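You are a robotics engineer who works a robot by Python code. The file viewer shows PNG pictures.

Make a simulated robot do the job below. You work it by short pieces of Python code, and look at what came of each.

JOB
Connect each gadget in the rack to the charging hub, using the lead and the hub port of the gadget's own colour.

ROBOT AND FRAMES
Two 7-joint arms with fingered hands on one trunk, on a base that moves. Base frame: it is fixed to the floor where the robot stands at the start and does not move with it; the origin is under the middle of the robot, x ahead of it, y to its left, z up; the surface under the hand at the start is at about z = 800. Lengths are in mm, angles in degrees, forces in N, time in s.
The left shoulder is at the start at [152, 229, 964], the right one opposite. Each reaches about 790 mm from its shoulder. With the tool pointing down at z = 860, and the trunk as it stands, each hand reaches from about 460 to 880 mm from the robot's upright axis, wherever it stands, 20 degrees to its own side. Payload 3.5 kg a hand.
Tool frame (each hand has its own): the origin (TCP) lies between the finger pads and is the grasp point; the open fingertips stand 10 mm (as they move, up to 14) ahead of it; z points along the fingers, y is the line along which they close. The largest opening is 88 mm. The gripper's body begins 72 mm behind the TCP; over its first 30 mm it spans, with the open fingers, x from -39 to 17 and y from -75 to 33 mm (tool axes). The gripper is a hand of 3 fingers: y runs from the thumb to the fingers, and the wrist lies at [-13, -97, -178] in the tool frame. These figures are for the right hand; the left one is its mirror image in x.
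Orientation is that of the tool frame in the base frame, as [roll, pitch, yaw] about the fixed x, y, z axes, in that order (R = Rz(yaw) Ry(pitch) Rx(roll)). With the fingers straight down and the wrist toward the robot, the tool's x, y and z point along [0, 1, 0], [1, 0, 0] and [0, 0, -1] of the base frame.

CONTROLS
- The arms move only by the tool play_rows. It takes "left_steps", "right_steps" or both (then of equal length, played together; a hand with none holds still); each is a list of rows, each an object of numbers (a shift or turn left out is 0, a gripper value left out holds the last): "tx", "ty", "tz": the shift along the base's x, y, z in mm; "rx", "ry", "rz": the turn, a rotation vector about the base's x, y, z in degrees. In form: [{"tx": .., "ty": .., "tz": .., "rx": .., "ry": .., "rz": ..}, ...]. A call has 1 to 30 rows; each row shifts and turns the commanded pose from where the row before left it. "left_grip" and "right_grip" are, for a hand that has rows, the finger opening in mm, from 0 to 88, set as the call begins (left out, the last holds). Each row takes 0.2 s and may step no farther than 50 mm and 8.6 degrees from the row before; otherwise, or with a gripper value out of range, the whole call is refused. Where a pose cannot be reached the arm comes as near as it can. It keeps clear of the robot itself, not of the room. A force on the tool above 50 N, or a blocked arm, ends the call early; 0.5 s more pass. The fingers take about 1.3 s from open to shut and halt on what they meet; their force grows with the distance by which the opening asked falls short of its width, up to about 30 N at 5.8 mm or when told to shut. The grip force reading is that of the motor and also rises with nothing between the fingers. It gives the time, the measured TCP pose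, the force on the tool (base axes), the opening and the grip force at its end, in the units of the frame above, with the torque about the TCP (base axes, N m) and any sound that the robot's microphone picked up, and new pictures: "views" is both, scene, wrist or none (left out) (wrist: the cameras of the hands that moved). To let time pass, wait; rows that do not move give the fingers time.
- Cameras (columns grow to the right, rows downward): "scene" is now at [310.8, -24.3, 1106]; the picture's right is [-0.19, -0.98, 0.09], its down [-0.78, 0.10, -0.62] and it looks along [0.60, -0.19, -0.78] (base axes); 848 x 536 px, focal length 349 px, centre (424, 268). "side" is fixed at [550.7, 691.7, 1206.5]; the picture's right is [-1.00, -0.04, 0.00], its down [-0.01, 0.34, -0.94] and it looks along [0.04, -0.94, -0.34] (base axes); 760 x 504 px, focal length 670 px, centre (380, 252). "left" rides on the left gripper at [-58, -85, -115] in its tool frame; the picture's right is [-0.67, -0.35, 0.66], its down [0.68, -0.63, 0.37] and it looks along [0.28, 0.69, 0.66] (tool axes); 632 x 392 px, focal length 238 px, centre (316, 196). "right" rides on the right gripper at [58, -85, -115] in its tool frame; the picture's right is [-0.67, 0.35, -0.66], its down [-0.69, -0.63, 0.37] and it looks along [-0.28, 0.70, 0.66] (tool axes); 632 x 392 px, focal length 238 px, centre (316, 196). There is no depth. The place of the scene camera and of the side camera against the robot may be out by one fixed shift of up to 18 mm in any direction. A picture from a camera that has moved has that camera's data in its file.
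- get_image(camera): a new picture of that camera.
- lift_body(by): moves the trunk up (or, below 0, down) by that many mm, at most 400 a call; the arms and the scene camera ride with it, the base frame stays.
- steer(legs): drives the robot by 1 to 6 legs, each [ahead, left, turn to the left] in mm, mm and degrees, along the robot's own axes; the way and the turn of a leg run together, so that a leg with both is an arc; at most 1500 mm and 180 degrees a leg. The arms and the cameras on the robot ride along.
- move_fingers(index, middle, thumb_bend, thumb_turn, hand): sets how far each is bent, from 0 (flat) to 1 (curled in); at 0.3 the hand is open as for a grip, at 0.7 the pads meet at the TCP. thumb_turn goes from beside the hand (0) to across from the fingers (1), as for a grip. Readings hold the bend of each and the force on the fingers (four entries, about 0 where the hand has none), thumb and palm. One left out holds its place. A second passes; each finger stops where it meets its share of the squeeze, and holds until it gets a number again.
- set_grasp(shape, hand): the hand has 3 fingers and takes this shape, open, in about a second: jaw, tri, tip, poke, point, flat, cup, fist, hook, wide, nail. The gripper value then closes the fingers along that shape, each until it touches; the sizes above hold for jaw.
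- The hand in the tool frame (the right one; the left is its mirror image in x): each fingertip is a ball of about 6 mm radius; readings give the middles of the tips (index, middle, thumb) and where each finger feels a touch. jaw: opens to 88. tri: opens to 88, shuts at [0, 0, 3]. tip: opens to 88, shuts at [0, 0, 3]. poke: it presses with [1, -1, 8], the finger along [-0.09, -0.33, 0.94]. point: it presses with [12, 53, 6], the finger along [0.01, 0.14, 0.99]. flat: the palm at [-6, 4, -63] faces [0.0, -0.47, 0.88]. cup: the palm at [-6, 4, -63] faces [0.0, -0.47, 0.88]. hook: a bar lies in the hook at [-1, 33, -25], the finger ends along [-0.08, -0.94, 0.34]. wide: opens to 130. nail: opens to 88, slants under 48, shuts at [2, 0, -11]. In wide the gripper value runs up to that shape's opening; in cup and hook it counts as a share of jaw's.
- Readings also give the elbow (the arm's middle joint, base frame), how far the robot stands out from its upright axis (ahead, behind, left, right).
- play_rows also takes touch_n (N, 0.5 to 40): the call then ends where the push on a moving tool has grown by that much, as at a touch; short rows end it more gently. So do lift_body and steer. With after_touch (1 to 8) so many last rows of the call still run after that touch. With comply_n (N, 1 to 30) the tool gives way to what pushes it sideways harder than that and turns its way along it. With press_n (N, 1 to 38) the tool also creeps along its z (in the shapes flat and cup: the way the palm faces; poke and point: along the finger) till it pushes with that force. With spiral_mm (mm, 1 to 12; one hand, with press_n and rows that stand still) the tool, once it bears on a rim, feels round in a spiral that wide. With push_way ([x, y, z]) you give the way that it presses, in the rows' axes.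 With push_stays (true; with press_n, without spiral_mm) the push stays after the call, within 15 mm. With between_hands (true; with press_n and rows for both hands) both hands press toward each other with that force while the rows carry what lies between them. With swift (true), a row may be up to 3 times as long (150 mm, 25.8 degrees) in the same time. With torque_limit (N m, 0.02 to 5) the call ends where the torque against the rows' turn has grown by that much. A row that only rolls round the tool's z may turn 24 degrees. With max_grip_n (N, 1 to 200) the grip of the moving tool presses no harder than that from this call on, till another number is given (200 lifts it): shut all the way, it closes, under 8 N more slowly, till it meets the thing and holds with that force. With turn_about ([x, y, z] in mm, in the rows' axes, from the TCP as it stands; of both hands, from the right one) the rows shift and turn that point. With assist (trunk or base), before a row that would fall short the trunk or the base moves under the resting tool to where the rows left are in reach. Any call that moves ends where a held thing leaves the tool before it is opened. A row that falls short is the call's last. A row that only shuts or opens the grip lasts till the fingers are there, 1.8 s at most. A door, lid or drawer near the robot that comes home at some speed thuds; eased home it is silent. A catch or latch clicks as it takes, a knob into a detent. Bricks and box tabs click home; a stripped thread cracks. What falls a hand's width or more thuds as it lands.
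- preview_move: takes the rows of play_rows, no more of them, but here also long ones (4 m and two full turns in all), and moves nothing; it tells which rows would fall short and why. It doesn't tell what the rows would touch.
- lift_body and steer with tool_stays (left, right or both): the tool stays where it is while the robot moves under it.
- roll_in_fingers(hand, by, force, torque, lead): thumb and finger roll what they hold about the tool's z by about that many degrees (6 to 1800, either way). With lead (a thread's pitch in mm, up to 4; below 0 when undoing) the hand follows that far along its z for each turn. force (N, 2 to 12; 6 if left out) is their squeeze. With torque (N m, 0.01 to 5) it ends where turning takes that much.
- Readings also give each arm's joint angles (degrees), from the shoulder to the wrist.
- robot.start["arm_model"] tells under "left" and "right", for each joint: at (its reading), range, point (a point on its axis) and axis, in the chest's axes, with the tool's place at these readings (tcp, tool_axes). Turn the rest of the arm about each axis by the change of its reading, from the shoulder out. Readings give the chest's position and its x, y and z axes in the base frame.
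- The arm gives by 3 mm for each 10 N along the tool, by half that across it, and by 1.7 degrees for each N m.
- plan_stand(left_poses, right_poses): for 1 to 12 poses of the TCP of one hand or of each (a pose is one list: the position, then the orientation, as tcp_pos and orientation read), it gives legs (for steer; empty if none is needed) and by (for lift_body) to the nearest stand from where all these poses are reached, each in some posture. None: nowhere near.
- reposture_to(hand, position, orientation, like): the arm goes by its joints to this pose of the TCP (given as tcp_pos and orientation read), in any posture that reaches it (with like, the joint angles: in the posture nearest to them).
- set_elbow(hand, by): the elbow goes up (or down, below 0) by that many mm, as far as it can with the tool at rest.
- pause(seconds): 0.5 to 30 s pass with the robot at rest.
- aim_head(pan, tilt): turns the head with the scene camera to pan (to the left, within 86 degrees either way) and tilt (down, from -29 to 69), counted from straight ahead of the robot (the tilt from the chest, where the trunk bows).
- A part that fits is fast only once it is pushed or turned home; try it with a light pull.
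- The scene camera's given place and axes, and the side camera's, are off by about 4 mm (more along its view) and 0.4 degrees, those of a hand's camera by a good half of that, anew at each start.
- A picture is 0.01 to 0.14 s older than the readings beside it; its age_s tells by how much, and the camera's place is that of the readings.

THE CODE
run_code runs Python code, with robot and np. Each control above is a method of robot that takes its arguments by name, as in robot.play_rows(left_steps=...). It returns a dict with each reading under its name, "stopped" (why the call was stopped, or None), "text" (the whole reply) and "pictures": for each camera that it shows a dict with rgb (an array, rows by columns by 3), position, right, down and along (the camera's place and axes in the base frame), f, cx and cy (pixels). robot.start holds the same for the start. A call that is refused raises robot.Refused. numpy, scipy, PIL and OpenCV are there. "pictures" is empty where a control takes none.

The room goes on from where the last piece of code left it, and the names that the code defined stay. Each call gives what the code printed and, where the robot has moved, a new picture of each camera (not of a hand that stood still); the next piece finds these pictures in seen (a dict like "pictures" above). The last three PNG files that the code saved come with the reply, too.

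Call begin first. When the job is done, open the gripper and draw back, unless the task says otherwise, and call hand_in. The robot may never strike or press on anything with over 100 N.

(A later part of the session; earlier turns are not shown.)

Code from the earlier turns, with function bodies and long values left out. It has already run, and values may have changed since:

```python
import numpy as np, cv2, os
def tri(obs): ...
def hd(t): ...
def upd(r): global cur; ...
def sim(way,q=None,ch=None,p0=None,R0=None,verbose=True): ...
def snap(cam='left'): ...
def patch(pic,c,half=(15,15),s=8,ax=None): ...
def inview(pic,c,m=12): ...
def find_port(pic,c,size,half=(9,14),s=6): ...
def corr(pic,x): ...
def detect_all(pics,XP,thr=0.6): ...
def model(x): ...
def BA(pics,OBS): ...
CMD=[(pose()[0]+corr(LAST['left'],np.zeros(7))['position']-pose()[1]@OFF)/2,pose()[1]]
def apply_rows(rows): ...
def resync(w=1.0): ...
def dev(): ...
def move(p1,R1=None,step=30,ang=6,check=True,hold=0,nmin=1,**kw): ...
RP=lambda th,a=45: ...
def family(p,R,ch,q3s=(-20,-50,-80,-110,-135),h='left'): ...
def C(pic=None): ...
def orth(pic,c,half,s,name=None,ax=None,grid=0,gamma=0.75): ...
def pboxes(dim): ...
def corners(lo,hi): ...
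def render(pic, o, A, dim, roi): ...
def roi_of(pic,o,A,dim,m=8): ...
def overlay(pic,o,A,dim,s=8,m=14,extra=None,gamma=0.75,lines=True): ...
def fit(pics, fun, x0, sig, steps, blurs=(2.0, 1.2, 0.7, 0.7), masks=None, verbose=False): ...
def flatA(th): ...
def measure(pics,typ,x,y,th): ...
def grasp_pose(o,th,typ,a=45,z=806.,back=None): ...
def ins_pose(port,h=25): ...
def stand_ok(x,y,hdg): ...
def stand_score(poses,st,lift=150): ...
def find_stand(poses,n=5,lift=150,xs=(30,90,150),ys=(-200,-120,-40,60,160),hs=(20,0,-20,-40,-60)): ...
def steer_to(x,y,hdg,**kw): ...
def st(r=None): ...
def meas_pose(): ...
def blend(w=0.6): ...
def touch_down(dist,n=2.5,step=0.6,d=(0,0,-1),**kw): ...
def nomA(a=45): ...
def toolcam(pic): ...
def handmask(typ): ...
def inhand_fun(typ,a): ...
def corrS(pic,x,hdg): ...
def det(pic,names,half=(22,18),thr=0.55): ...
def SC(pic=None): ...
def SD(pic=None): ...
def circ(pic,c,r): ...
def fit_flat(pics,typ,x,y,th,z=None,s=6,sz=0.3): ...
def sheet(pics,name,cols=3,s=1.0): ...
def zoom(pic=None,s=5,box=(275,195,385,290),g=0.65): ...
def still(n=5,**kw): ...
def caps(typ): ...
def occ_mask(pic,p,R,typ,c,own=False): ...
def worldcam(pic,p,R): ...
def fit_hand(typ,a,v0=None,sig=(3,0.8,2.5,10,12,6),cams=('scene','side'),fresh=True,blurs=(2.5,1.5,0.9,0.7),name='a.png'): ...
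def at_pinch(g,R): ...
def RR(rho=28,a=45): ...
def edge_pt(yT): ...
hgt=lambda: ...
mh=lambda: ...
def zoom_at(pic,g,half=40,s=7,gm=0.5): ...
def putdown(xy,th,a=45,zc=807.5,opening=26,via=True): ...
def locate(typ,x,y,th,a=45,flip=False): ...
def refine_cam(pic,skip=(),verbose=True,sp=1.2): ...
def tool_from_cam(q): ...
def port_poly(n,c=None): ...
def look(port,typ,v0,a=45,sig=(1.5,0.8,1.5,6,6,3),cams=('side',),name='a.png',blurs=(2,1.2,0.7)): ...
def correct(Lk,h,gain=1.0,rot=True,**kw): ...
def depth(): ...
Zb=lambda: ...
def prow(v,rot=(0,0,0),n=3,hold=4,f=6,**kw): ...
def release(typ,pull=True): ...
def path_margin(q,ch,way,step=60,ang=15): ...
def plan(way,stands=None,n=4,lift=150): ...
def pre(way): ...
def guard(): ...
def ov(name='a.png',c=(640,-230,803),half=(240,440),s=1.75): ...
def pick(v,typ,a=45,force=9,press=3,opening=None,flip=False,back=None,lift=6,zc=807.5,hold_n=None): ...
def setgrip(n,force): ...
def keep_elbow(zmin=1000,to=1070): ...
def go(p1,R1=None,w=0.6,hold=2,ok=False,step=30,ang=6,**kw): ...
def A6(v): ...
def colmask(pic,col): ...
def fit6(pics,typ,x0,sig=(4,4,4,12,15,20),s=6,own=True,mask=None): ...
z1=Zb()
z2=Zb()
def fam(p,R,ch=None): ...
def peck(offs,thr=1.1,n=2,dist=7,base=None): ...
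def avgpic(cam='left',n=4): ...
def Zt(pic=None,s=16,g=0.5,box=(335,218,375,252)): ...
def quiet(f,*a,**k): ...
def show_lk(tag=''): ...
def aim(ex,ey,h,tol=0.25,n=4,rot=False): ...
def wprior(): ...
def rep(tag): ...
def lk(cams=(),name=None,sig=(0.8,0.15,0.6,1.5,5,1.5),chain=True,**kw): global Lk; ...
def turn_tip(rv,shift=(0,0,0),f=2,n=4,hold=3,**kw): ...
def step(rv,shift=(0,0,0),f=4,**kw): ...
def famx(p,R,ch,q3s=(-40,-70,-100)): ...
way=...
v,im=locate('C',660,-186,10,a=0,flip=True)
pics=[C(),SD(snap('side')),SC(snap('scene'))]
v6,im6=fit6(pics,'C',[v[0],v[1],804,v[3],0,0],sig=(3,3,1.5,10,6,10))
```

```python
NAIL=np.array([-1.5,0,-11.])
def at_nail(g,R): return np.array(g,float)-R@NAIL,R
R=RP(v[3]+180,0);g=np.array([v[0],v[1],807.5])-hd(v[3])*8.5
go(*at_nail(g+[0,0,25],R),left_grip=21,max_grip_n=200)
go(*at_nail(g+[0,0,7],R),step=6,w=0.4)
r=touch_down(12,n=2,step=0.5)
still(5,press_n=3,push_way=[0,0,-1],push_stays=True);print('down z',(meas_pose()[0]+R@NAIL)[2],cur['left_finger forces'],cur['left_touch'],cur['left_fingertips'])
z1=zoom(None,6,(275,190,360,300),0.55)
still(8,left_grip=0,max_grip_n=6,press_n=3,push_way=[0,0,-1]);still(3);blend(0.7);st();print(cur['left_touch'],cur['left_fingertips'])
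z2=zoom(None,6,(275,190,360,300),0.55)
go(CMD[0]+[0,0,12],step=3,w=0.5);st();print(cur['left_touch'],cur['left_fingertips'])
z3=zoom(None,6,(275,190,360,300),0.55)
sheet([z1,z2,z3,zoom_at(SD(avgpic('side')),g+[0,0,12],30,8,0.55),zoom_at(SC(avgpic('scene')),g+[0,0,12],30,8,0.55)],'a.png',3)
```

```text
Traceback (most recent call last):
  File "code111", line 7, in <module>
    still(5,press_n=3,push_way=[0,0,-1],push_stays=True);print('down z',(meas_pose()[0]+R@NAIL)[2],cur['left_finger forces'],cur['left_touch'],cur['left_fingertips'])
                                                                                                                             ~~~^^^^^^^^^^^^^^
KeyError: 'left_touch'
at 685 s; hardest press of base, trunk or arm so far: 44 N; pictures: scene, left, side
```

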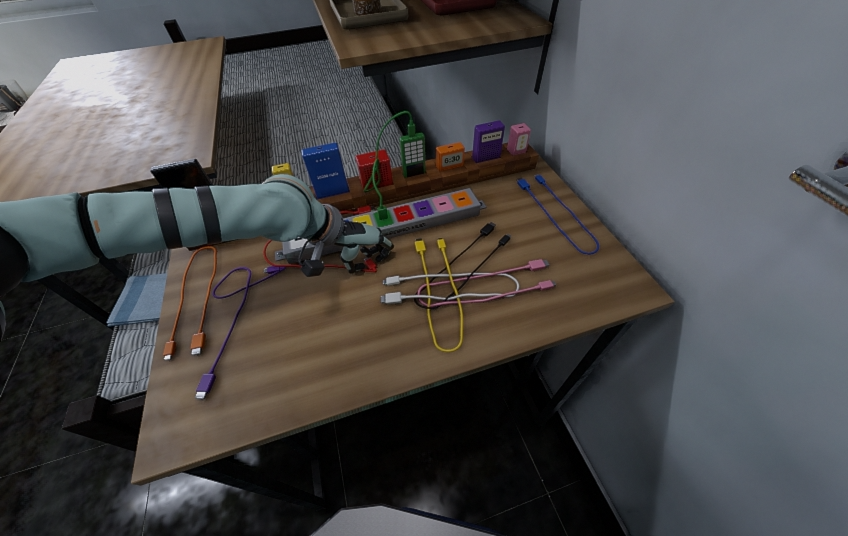

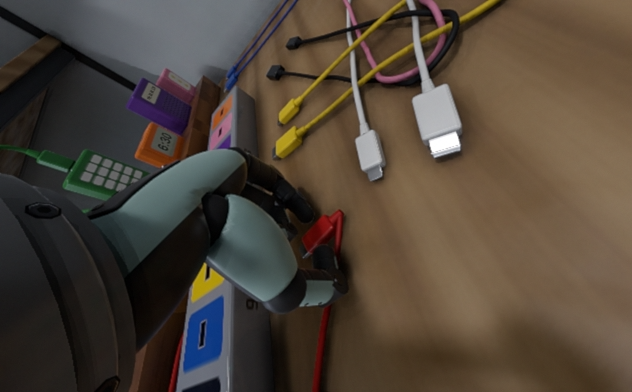

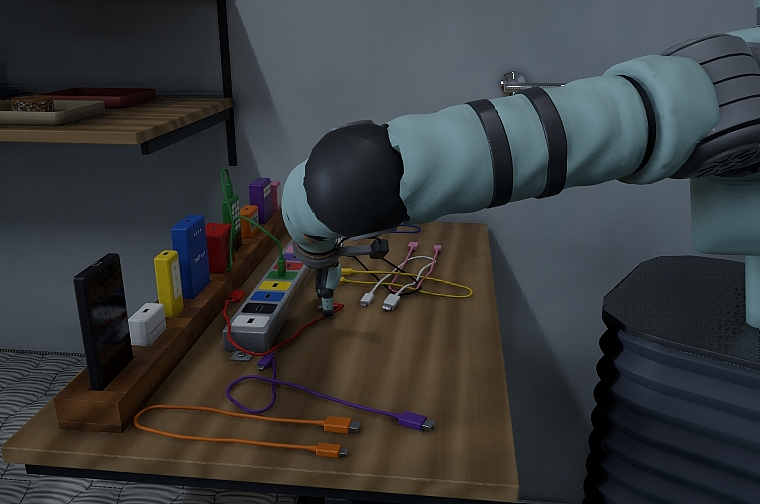

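```python
print('down z',(meas_pose()[0]+R@NAIL)[2],cur['left_finger forces'],cur.get('left_touch'),cur['left_fingertips'],cur['left_mean force'])
z1=zoom(None,6,(275,190,360,300),0.55)
still(8,left_grip=0,max_grip_n=6,press_n=3,push_way=[0,0,-1]);still(3);blend(0.7);st();print((meas_pose()[0]+R@NAIL)[2],cur.get('left_touch'),cur['left_fingertips'])
z2=zoom(None,6,(275,190,360,300),0.55)
go(CMD[0]+[0,0,12],step=3,w=0.5,ok=True);st();print(cur.get('left_touch'),cur['left_fingertips'])
z3=zoom(None,6,(275,190,360,300),0.55)
sheet([z1,z2,z3,zoom_at(SD(avgpic('side')),g+[0,0,12],30,8,0.55),zoom_at(SC(avgpic('scene')),g+[0,0,12],30,8,0.55)],'a.png',3)
```

```text
down z 807.4026311468841 [0.1, 0.0, 0.0, 0.0, 0.2, 0.0] None [[-2.1, 15.9, -11.6], [8.2, -3.3, -38.8], [-2.5, -16.3, -11.8]] [-0.13, 0.26, 2.84]
t 687.8 stop None dev [-0.   1.6 -0.4] [ 0.  -0.2 -0. ] F [0.3, 0.5, 2.0] [0.2, 0.2, 2.65] w 6.5 gf 6.1 ff [6.6, 0.0, 0.0, 0.1, 5.5, 0.0] q [ 66.  68. -73.  98.  90. -39.   9.] 
807.752631146884 [[-3.5, 4.0, -8.5], None, [-0.7, -9.1, -9.8]] [[-2.4, 7.2, -10.2], [7.3, -2.9, -48.8], [-1.5, -14.3, -11.8]]
t 689.1 stop None dev [ 0.9  0.3 -0.8] [ 0.  -0.1 -0. ] F [0.4, -0.1, 0.1] [-0.21, 0.54, -0.01] w 6.2 gf 5.5 ff [5.8, 0.0, 0.0, 0.1, 5.8, 0.0] q [ 67.  68. -73.  99.  91. -40.   9.] 
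[[-3.4, 4.1, -9.0], None, [-1.8, -10.3, -9.9]] [[-2.4, 7.2, -10.2], [7.3, -2.9, -48.8], [-1.7, -14.4, -11.1]]
at 689 s; hardest press of base, trunk or arm so far: 44 N; pictures: scene, left, side, a.png
```

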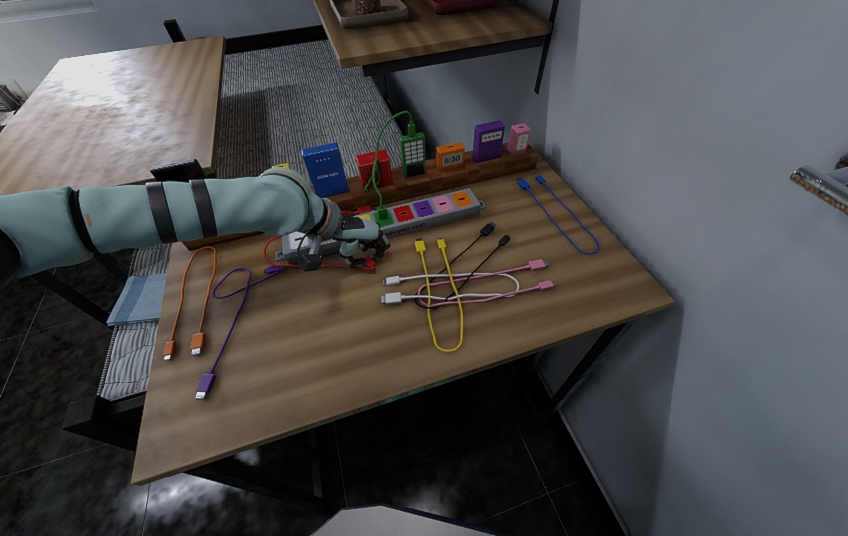

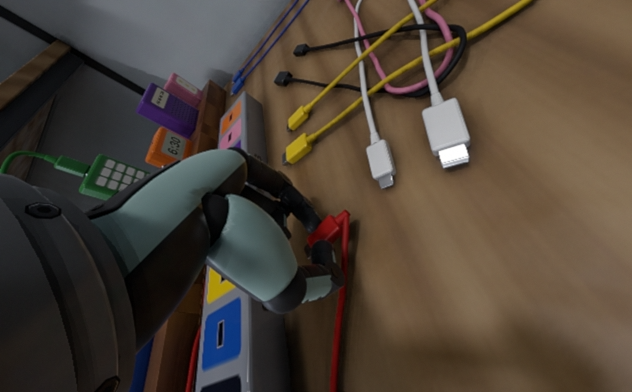

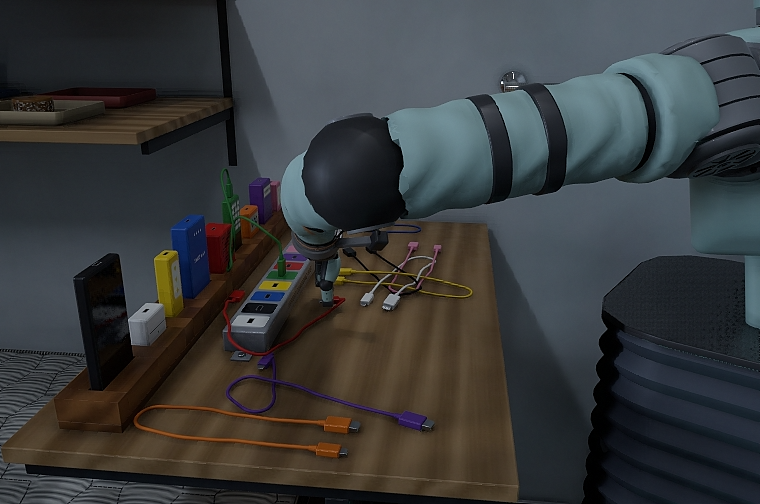

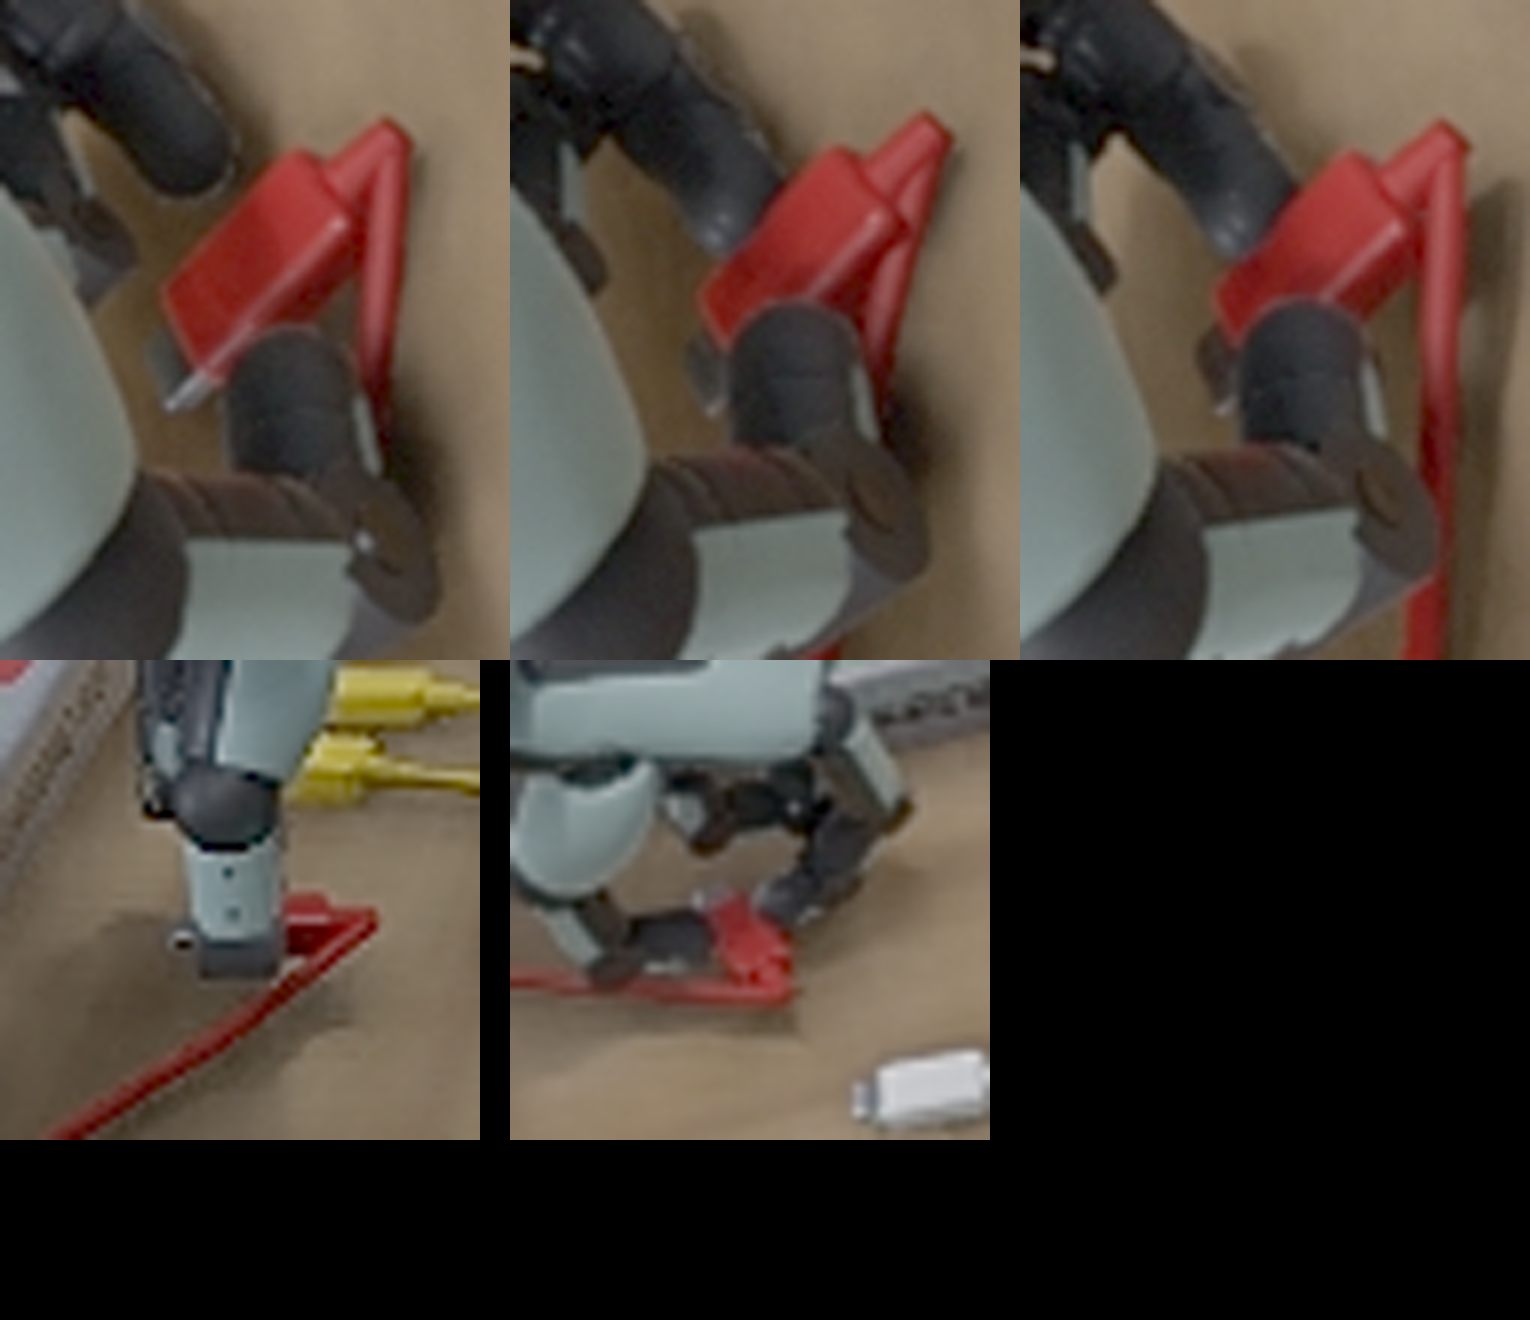

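```python
def held(): return cur['left_finger forces'][0]>1.5 and cur['left_width']>3
def sp(): print('t',cur['time_s'],'p',CMD[0].round(),'F',cur.get('left_mean force'),'w',cur['left_width'],'ff',cur['left_finger forces'][0],'q',np.round(cur['left_joint angles']).astype(int),'elb',int(cur['left_elbow'][2]))
ims=[]
for g_,R_ in [([655,-150,900],RP(-170,0)),([650,-120,1000],RP(-170,-20)),([640,-110,1100],RP(-170,-40)),([630,-105,1170],RP(-170,-50))]:
    go(*at_nail(g_,R_),step=10,ang=3);sp();ims.append(snap('side')['rgb'][0:420,100:500])
    if not held(): print('LOST');break
sheet(ims,'a.png',4)
```

```text
t 692.0 p [ 656. -150.  889.] F [-0.12, -0.15, -0.22] w 6.2 ff 5.9 q [ 71  81 -69 108 103 -47   9] elb 1134
t 695.3 p [ 656. -118.  991.] F [-0.36, -0.54, 0.29] w 5.4 ff 5.5 q [ 79  92 -64 124  90 -59  25] elb 1187
t 698.7 p [ 648. -110. 1091.] F [0.08, 0.06, 0.09] w 5.4 ff 5.5 q [ 90  95 -59 133  88 -78  33] elb 1215
t 701.1 p [ 639. -103. 1164.] F [0.41, 0.03, -0.61] w 5.1 ff 5.7 q [101  96 -58 134  94 -88  33] elb 1233
at 701 s; hardest press of base, trunk or arm so far: 44 N; pictures: scene, left, side, a.png
```

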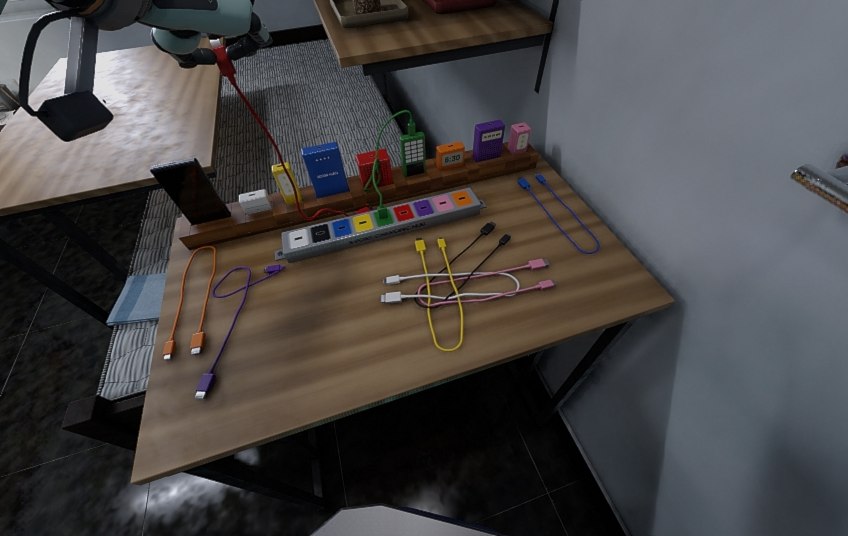

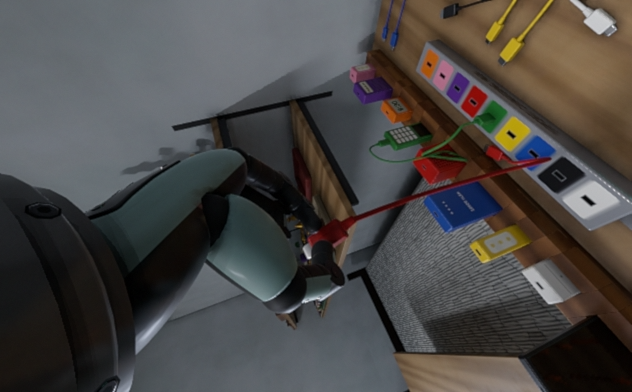

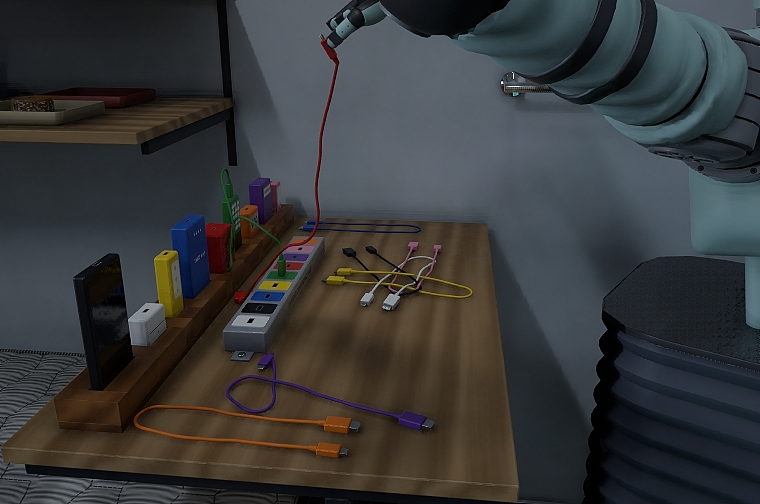

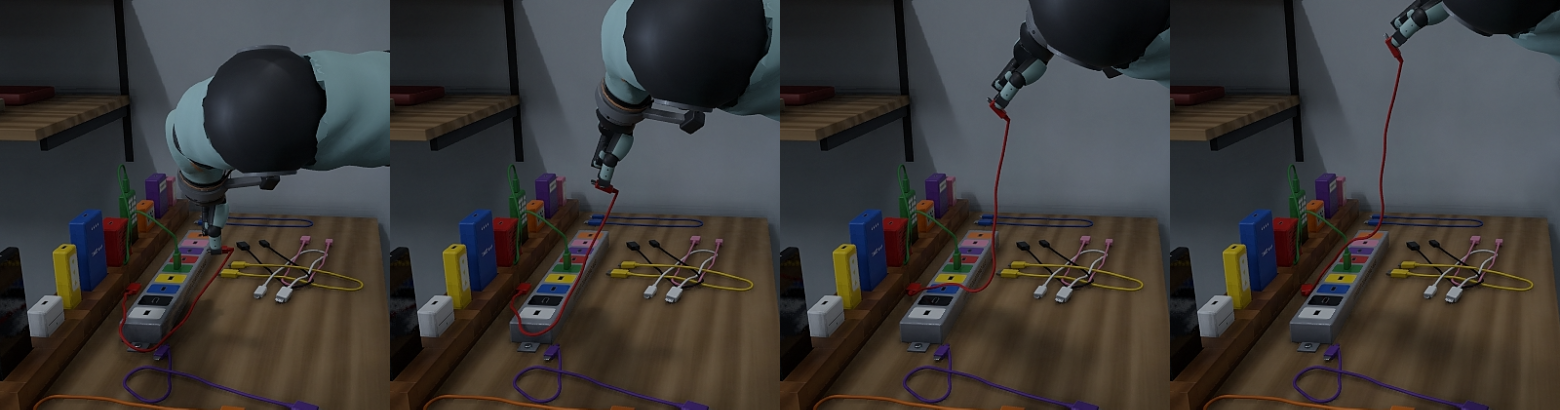

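```python
ims=[]
for g_,R_ in [([650,-140,1230],RP(-170,-58)),([650,-150,1280],RP(-170,-62)),([645,-150,1320],RP(-170,-66)),([630,-150,1350],RP(-170,-68))]:
    go(*at_nail(g_,R_),step=6,ang=2);sp();ims.append(snap('side')['rgb'][0:420,100:500])
    if not held(): print('LOST');break
sheet(ims,'a.png',4)
```

```text
t 704.8 p [ 661. -138. 1226.] F [0.08, -0.18, 0.06] w 4.4 ff 5.8 q [108  85 -58 124  93 -98  30] elb 1247
t 707.7 p [ 661. -148. 1276.] F [-0.09, 0.35, -0.17] w 4.4 ff 5.7 q [ 114   81  -57  118   96 -103   27] elb 1264
t 709.7 p [ 656. -148. 1317.] F [-0.16, 0.33, 0.35] w 4.6 ff 5.7 q [ 118   79  -56  115   96 -107   24] elb 1276
t 711.5 p [ 641. -148. 1347.] F [-0.15, -0.08, -0.33] w 4.6 ff 5.7 q [ 122   77  -56  112  100 -111   24] elb 1288
at 712 s; hardest press of base, trunk or arm so far: 44 N; pictures: scene, left, side, a.png
```

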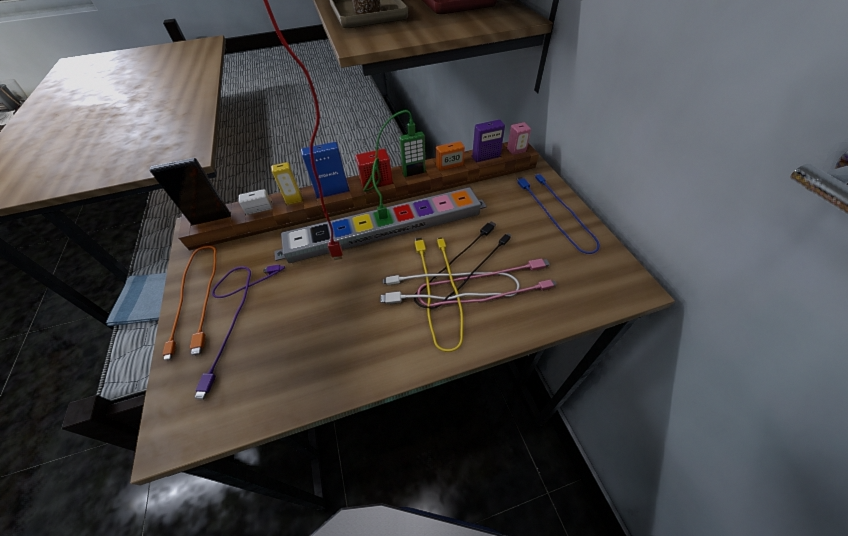

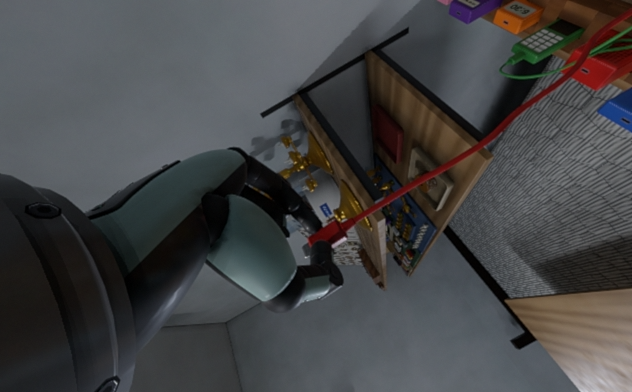

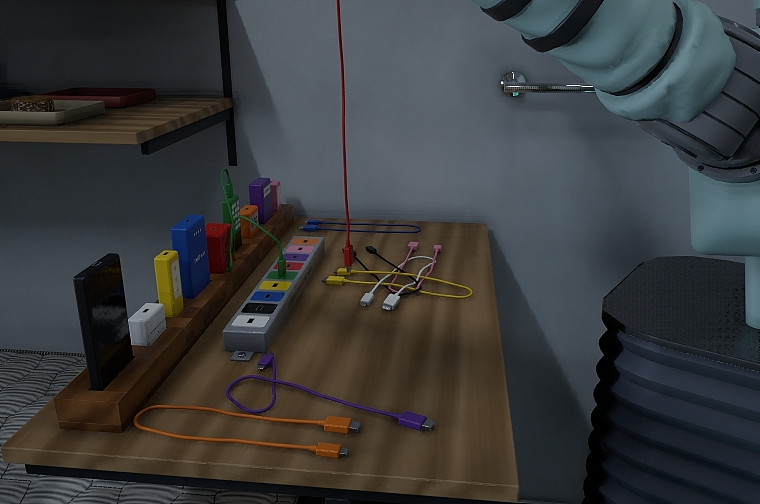

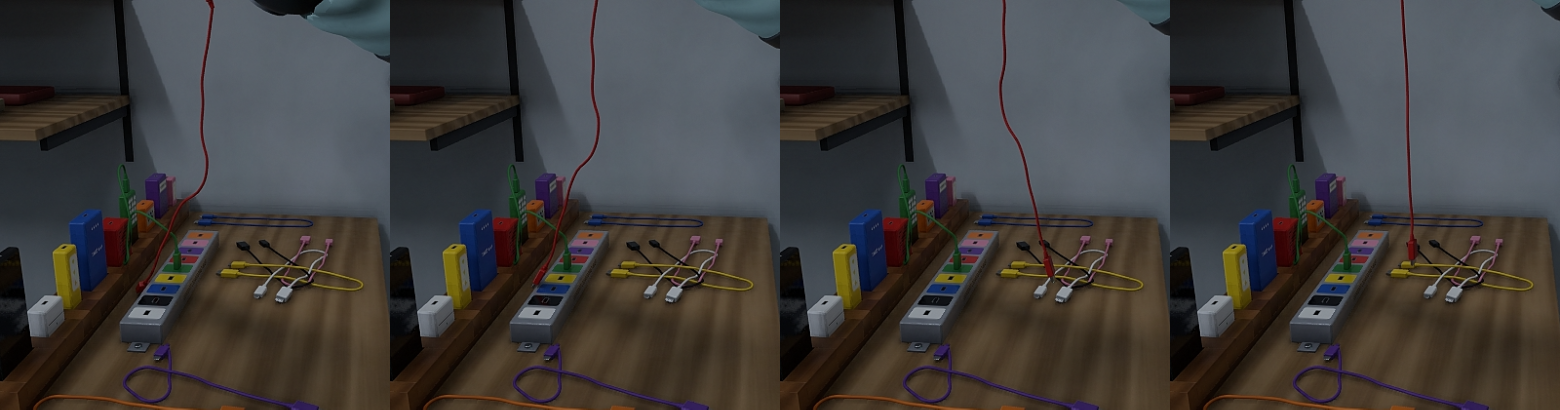

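```python
pa=tri([(SD(snap('side')),(348,268)),(SC(snap('scene')),(336,258))]) if False else None
W_=[([585,-160,1310],RP(-170,-65)),([600,-130,1260],RP(-170,-60)),([640,-70,1210],RP(-170,-50)),([670,-10,1140],RP(-170,-35)),([640,20,1050],RP(-170,-15)),([560,0,950],RP(-180,0)),([525,-70,870],RP(-225,0)),([515,-135,830],RP(-262,0)),([515,-135,808],RP(-262,0))]
way=[at_nail(*w_) for w_ in W_]
sim(way);pre(way)
```

```text
[ 595.4 -158.2 1306.7] q [ 125.   75.  -60.  121.  104. -116.   39.] err 0.0 elb [ 538.  156. 1296.] (307.4, 'shelf', 'h12')
   [ 610.1 -128.2 1255.8] q [ 117.   84.  -58.  129.  103. -108.   38.] err 0.0 elb [ 537.  200. 1268.] (307.4, 'shelf', 'h12')
   [ 649.2  -68.4 1204.1] q [103. 101. -55. 130. 102. -86.  22.] err 0.0 elb [ 501.  278. 1239.] (303.4, 'table', 'upper')
   [ 677.4   -8.7 1131.8] q [ 93. 116. -62. 126. 111. -64.   1.] err 0.0 elb [ 448.  326. 1234.] (247.8, 'black', 'h12')
   [ 644.2   20.7 1039.8] q [ 87. 122. -74. 126. 126. -52. -13.] err 0.0 elb [ 423.  341. 1233.] (213.1, 'black', 'h12')
   [561.5   0.  939. ] q [ 81. 117. -87. 134. 131. -41. -28.] err 0.0 elb [ 446.  331. 1223.] (142.0, 'table', 'h12')
   [526.1 -71.1 859. ] q [ 79.  88. -90. 120. 140. -54. -60.] err 0.0 elb [ 550.  240. 1164.] (62.0, 'table', 'h12')
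   [ 515.2 -136.5  819. ] q [ 82.  63. -89. 102. 147. -78. -76.] err 0.0 elb [ 590.  126. 1114.] (22.0, 'table', 'h12')
   [ 515.2 -136.5  797. ] q [ 79.  62. -90. 100. 145. -76. -78.] err 0.0 elb [ 590.  121. 1101.] (0.0, 'table', 'h12')
preview: every row is in reach
at 712 s; hardest press of base, trunk or arm so far: 44 N; pictures: scene, side
```

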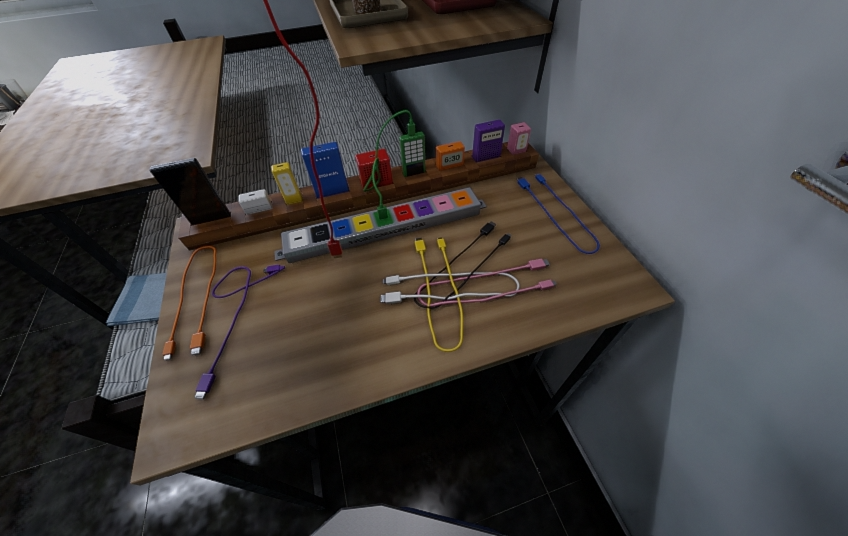

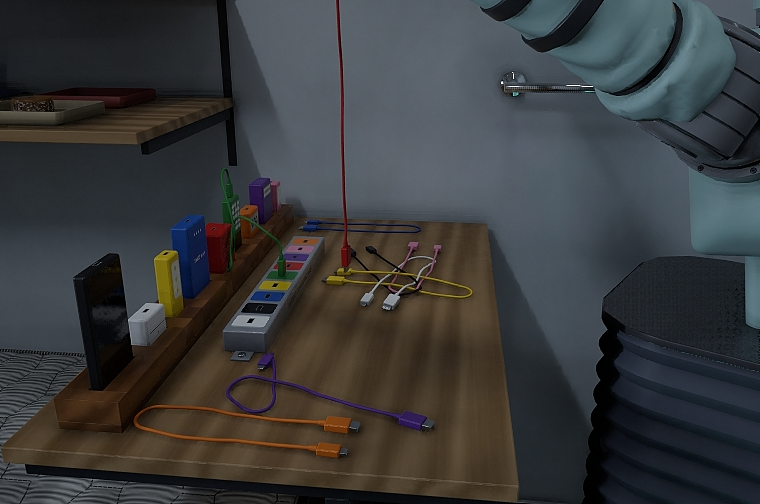

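```python
print(tri([(SD(snap('side')),346,268),(SC(snap('scene')),337,258)]))
W_=[([580,-155,1320],RP(-170,-65)),([580,-155,1285],RP(-170,-62)),([605,-110,1255],RP(-170,-58)),([650,-40,1225],RP(-170,-50)),([675,0,1150],RP(-170,-35))]
ims=[]
for w_ in W_:
    go(*at_nail(*w_),step=5,ang=2,hold=4);sp();ims.append(ov(None,c=(600,-70,803),half=(130,170),s=1.5))
    if not held(): print('LOST');break
sheet(ims,'a.png',3)
```

```text
(array([ 618.4, -134.3,  883.2]), [array([1.4, 1.4]), array([-0.2, -1.7])])
t 715.9 p [ 591. -154. 1316.] F [0.09, 0.1, -0.39] w 5.2 ff 6.8 q [ 127   76  -60  121  107 -118   40] elb 1302
t 718.3 p [ 590. -153. 1282.] F [0.04, -0.19, -0.16] w 4.5 ff 5.8 q [ 124   78  -60  126  106 -115   43] elb 1292
t 722.4 p [ 615. -107. 1251.] F [-0.12, -0.35, 0.19] w 4.5 ff 5.7 q [ 115   90  -56  130  105 -104   34] elb 1260
t 727.6 p [ 660.  -38. 1220.] F [0.2, 0.03, -0.11] w 4.5 ff 5.8 q [104 108 -54 127 107 -83  13] elb 1238
t 733.5 p [ 683.    1. 1142.] F [-0.18, 0.0, -0.17] w 4.4 ff 5.5 q [ 96 118 -63 124 115 -65  -3] elb 1233
at 734 s; hardest press of base, trunk or arm so far: 44 N; pictures: scene, left, side, a.png
```

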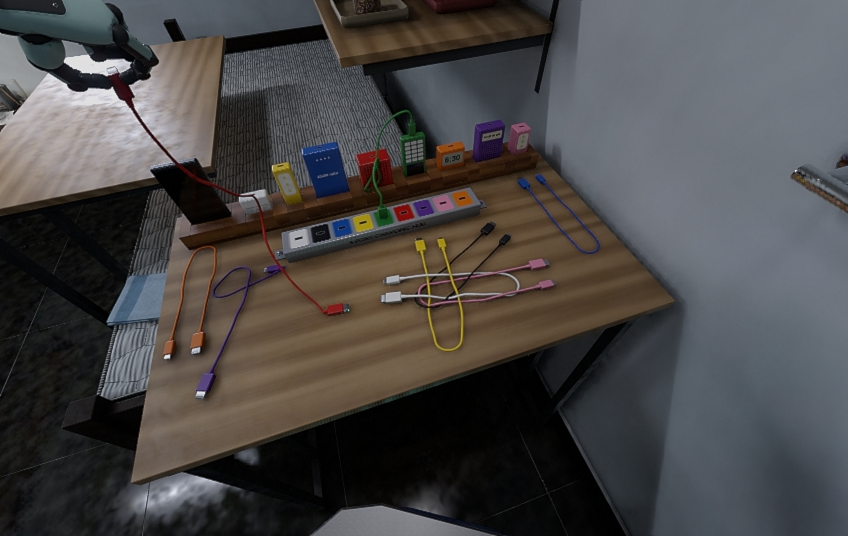

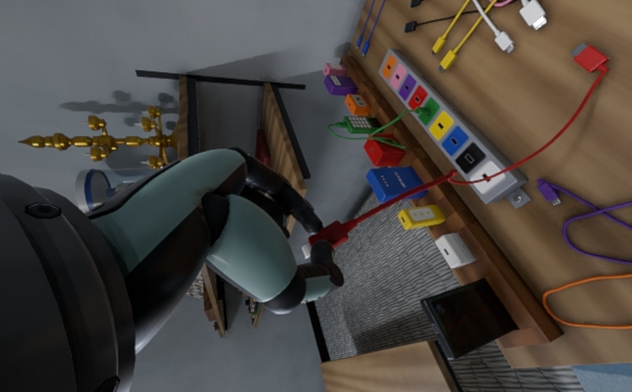

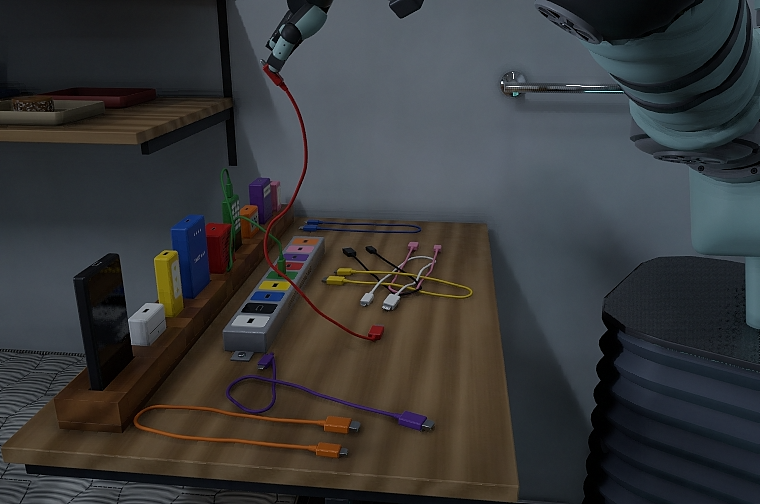

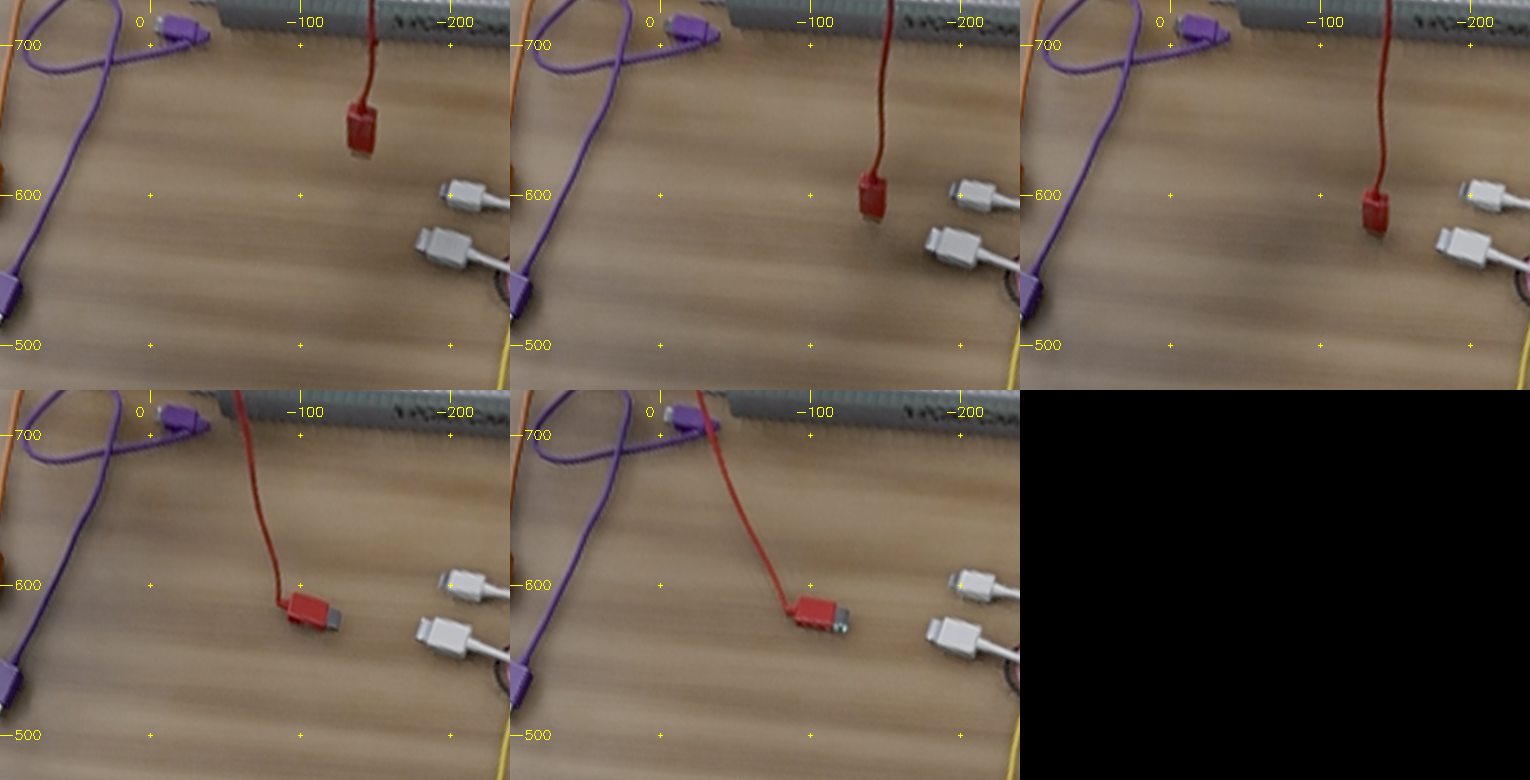

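```python
W_=[([640,20,1050],RP(-170,-15)),([560,0,950],RP(-180,0)),([520,-60,880],RP(-225,0)),([510,-130,840],RP(-260,0))]
ims=[]
for w_ in W_:
    go(*at_nail(*w_),step=8,ang=4,hold=3);sp();ims.append(snap('side')['rgb'][150:480,120:520])
    if not held(): print('LOST');break
sheet(ims,'a.png',2,1.5)
```

```text
t 737.6 p [ 645.   22. 1039.] F [0.34, 0.1, -0.19] w 4.4 ff 5.6 q [ 93 122 -79 126 127 -54 -14] elb 1233
t 742.8 p [562.  -0. 939.] F [-0.1, -0.17, 0.0] w 4.4 ff 5.5 q [ 85 118 -90 134 131 -42 -28] elb 1223
t 746.7 p [522. -61. 869.] F [0.06, 0.03, 0.24] w 4.4 ff 5.6 q [ 83  92 -93 123 142 -53 -62] elb 1178
t 750.2 p [ 509. -132.  828.] F [0.26, 0.3, -0.15] w 4.3 ff 5.4 q [ 84  66 -92 106 147 -74 -75] elb 1128
at 750 s; hardest press of base, trunk or arm so far: 44 N; pictures: scene, left, side, a.png
```

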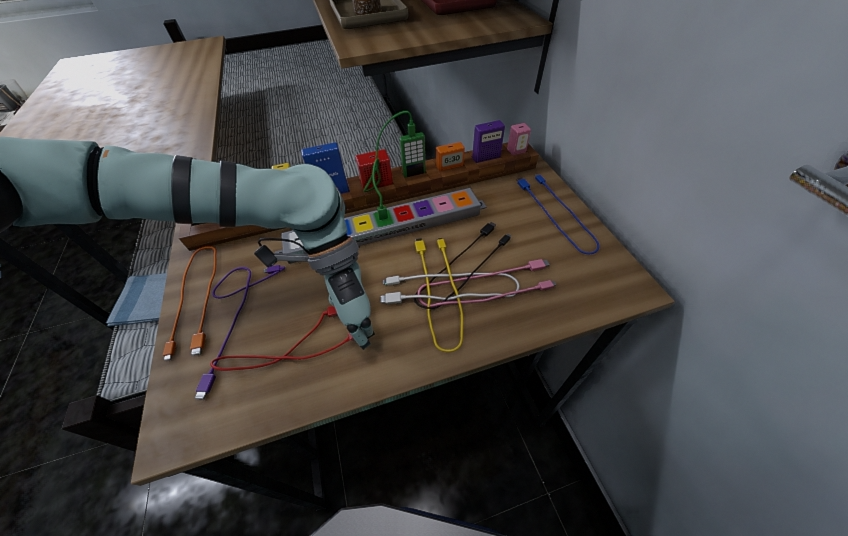

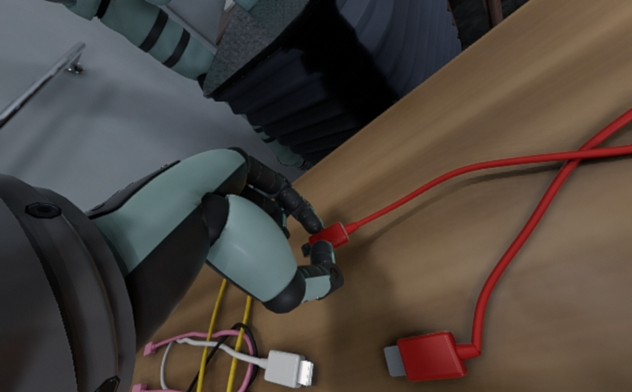

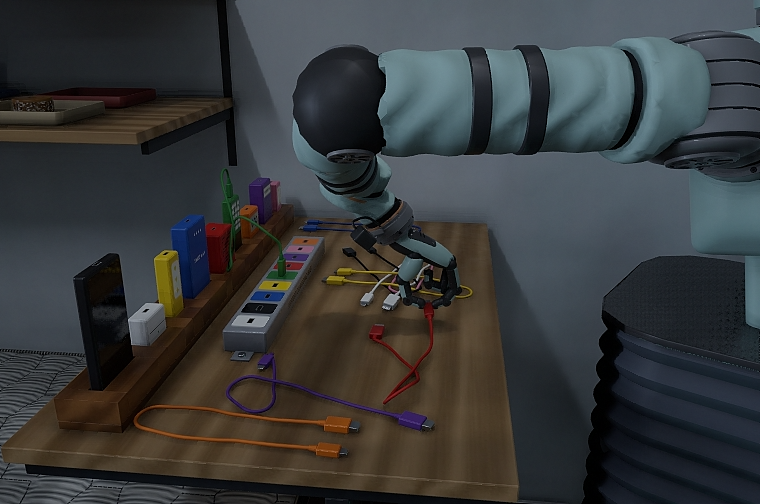

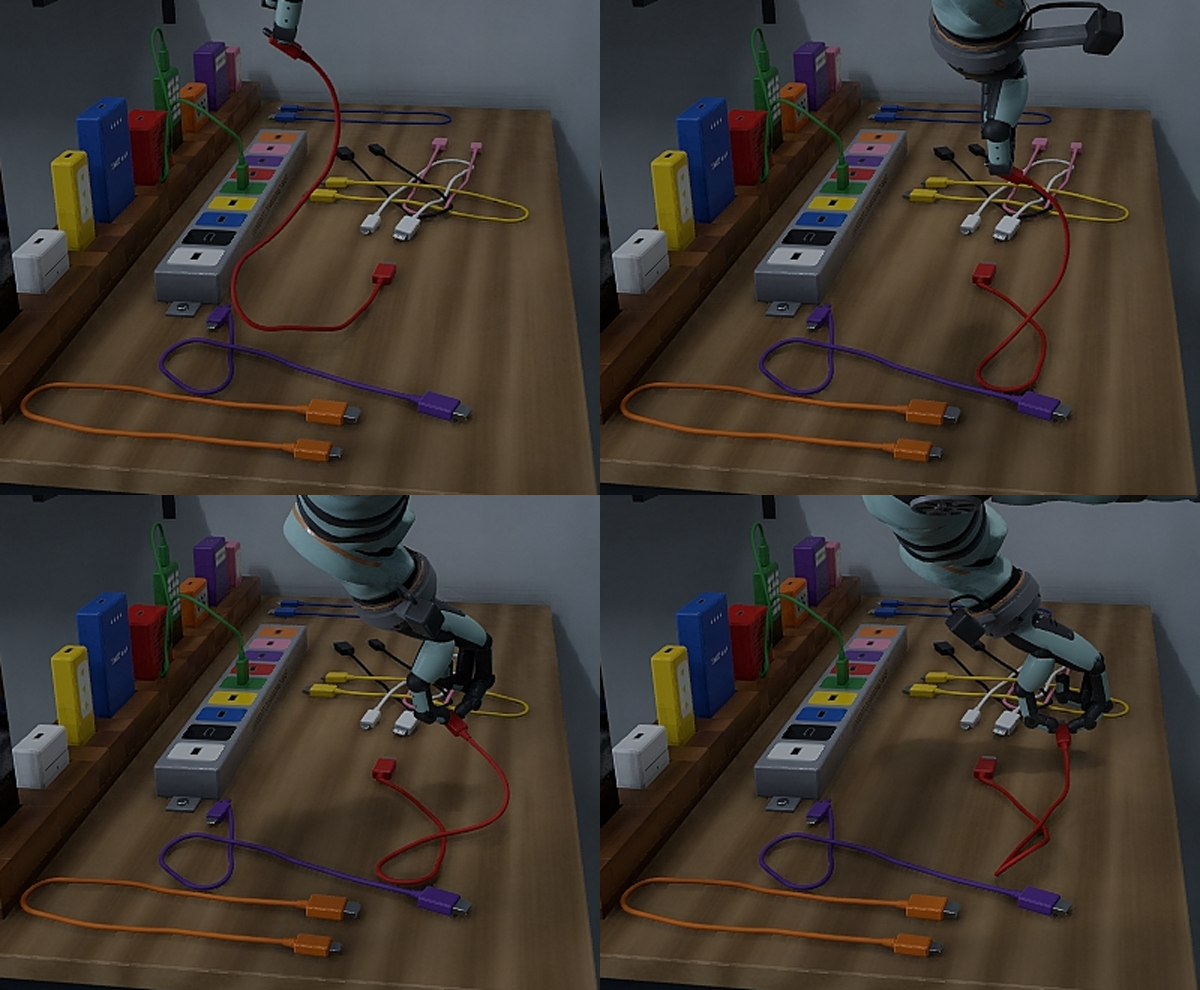

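```python
go(*at_nail([510,-135,815],RP(-260,0)),step=5)
touch_down(10,n=1.5,step=0.8)
still(6,left_grip=26,max_grip_n=200);go(CMD[0]+[0,0,70],step=12)
upd(robot.set_grasp(shape='tip',hand='left'));still(5,left_grip=28)
go(*at_pinch([570,-90,920],RP(-180,0)),step=20);sp()
go(*at_pinch([580,-90,900],RP(-105,40)),step=20);sp()
v,im=locate('A',578,-118,-100);sp()
sheet(im+[ov(None,c=(580,-70,803),half=(130,190),s=2.5)],'a.png',2)
```

```text
t 763.7 p [570. -91. 922.] F [0.43, 0.21, 0.16] w 27.5 ff 0.0 q [ 96  98 -99 130 110 -36  -3] elb 1207
t 767.4 p [581. -88. 903.] F [-0.41, 0.03, -0.05] w 27.5 ff 0.0 q [ 63 104 -83 141  18 -35 150] elb 1186
plug [ 577.6 -122.3  803.9  -99.6]
t 768.5 p [587. -73. 860.] F [0.15, -0.12, -0.55] w 27.5 ff 0.1 q [ 46 100 -76 137  -5 -38 172] elb 1154
at 768 s; hardest press of base, trunk or arm so far: 44 N; pictures: scene, left, side, a.png
```

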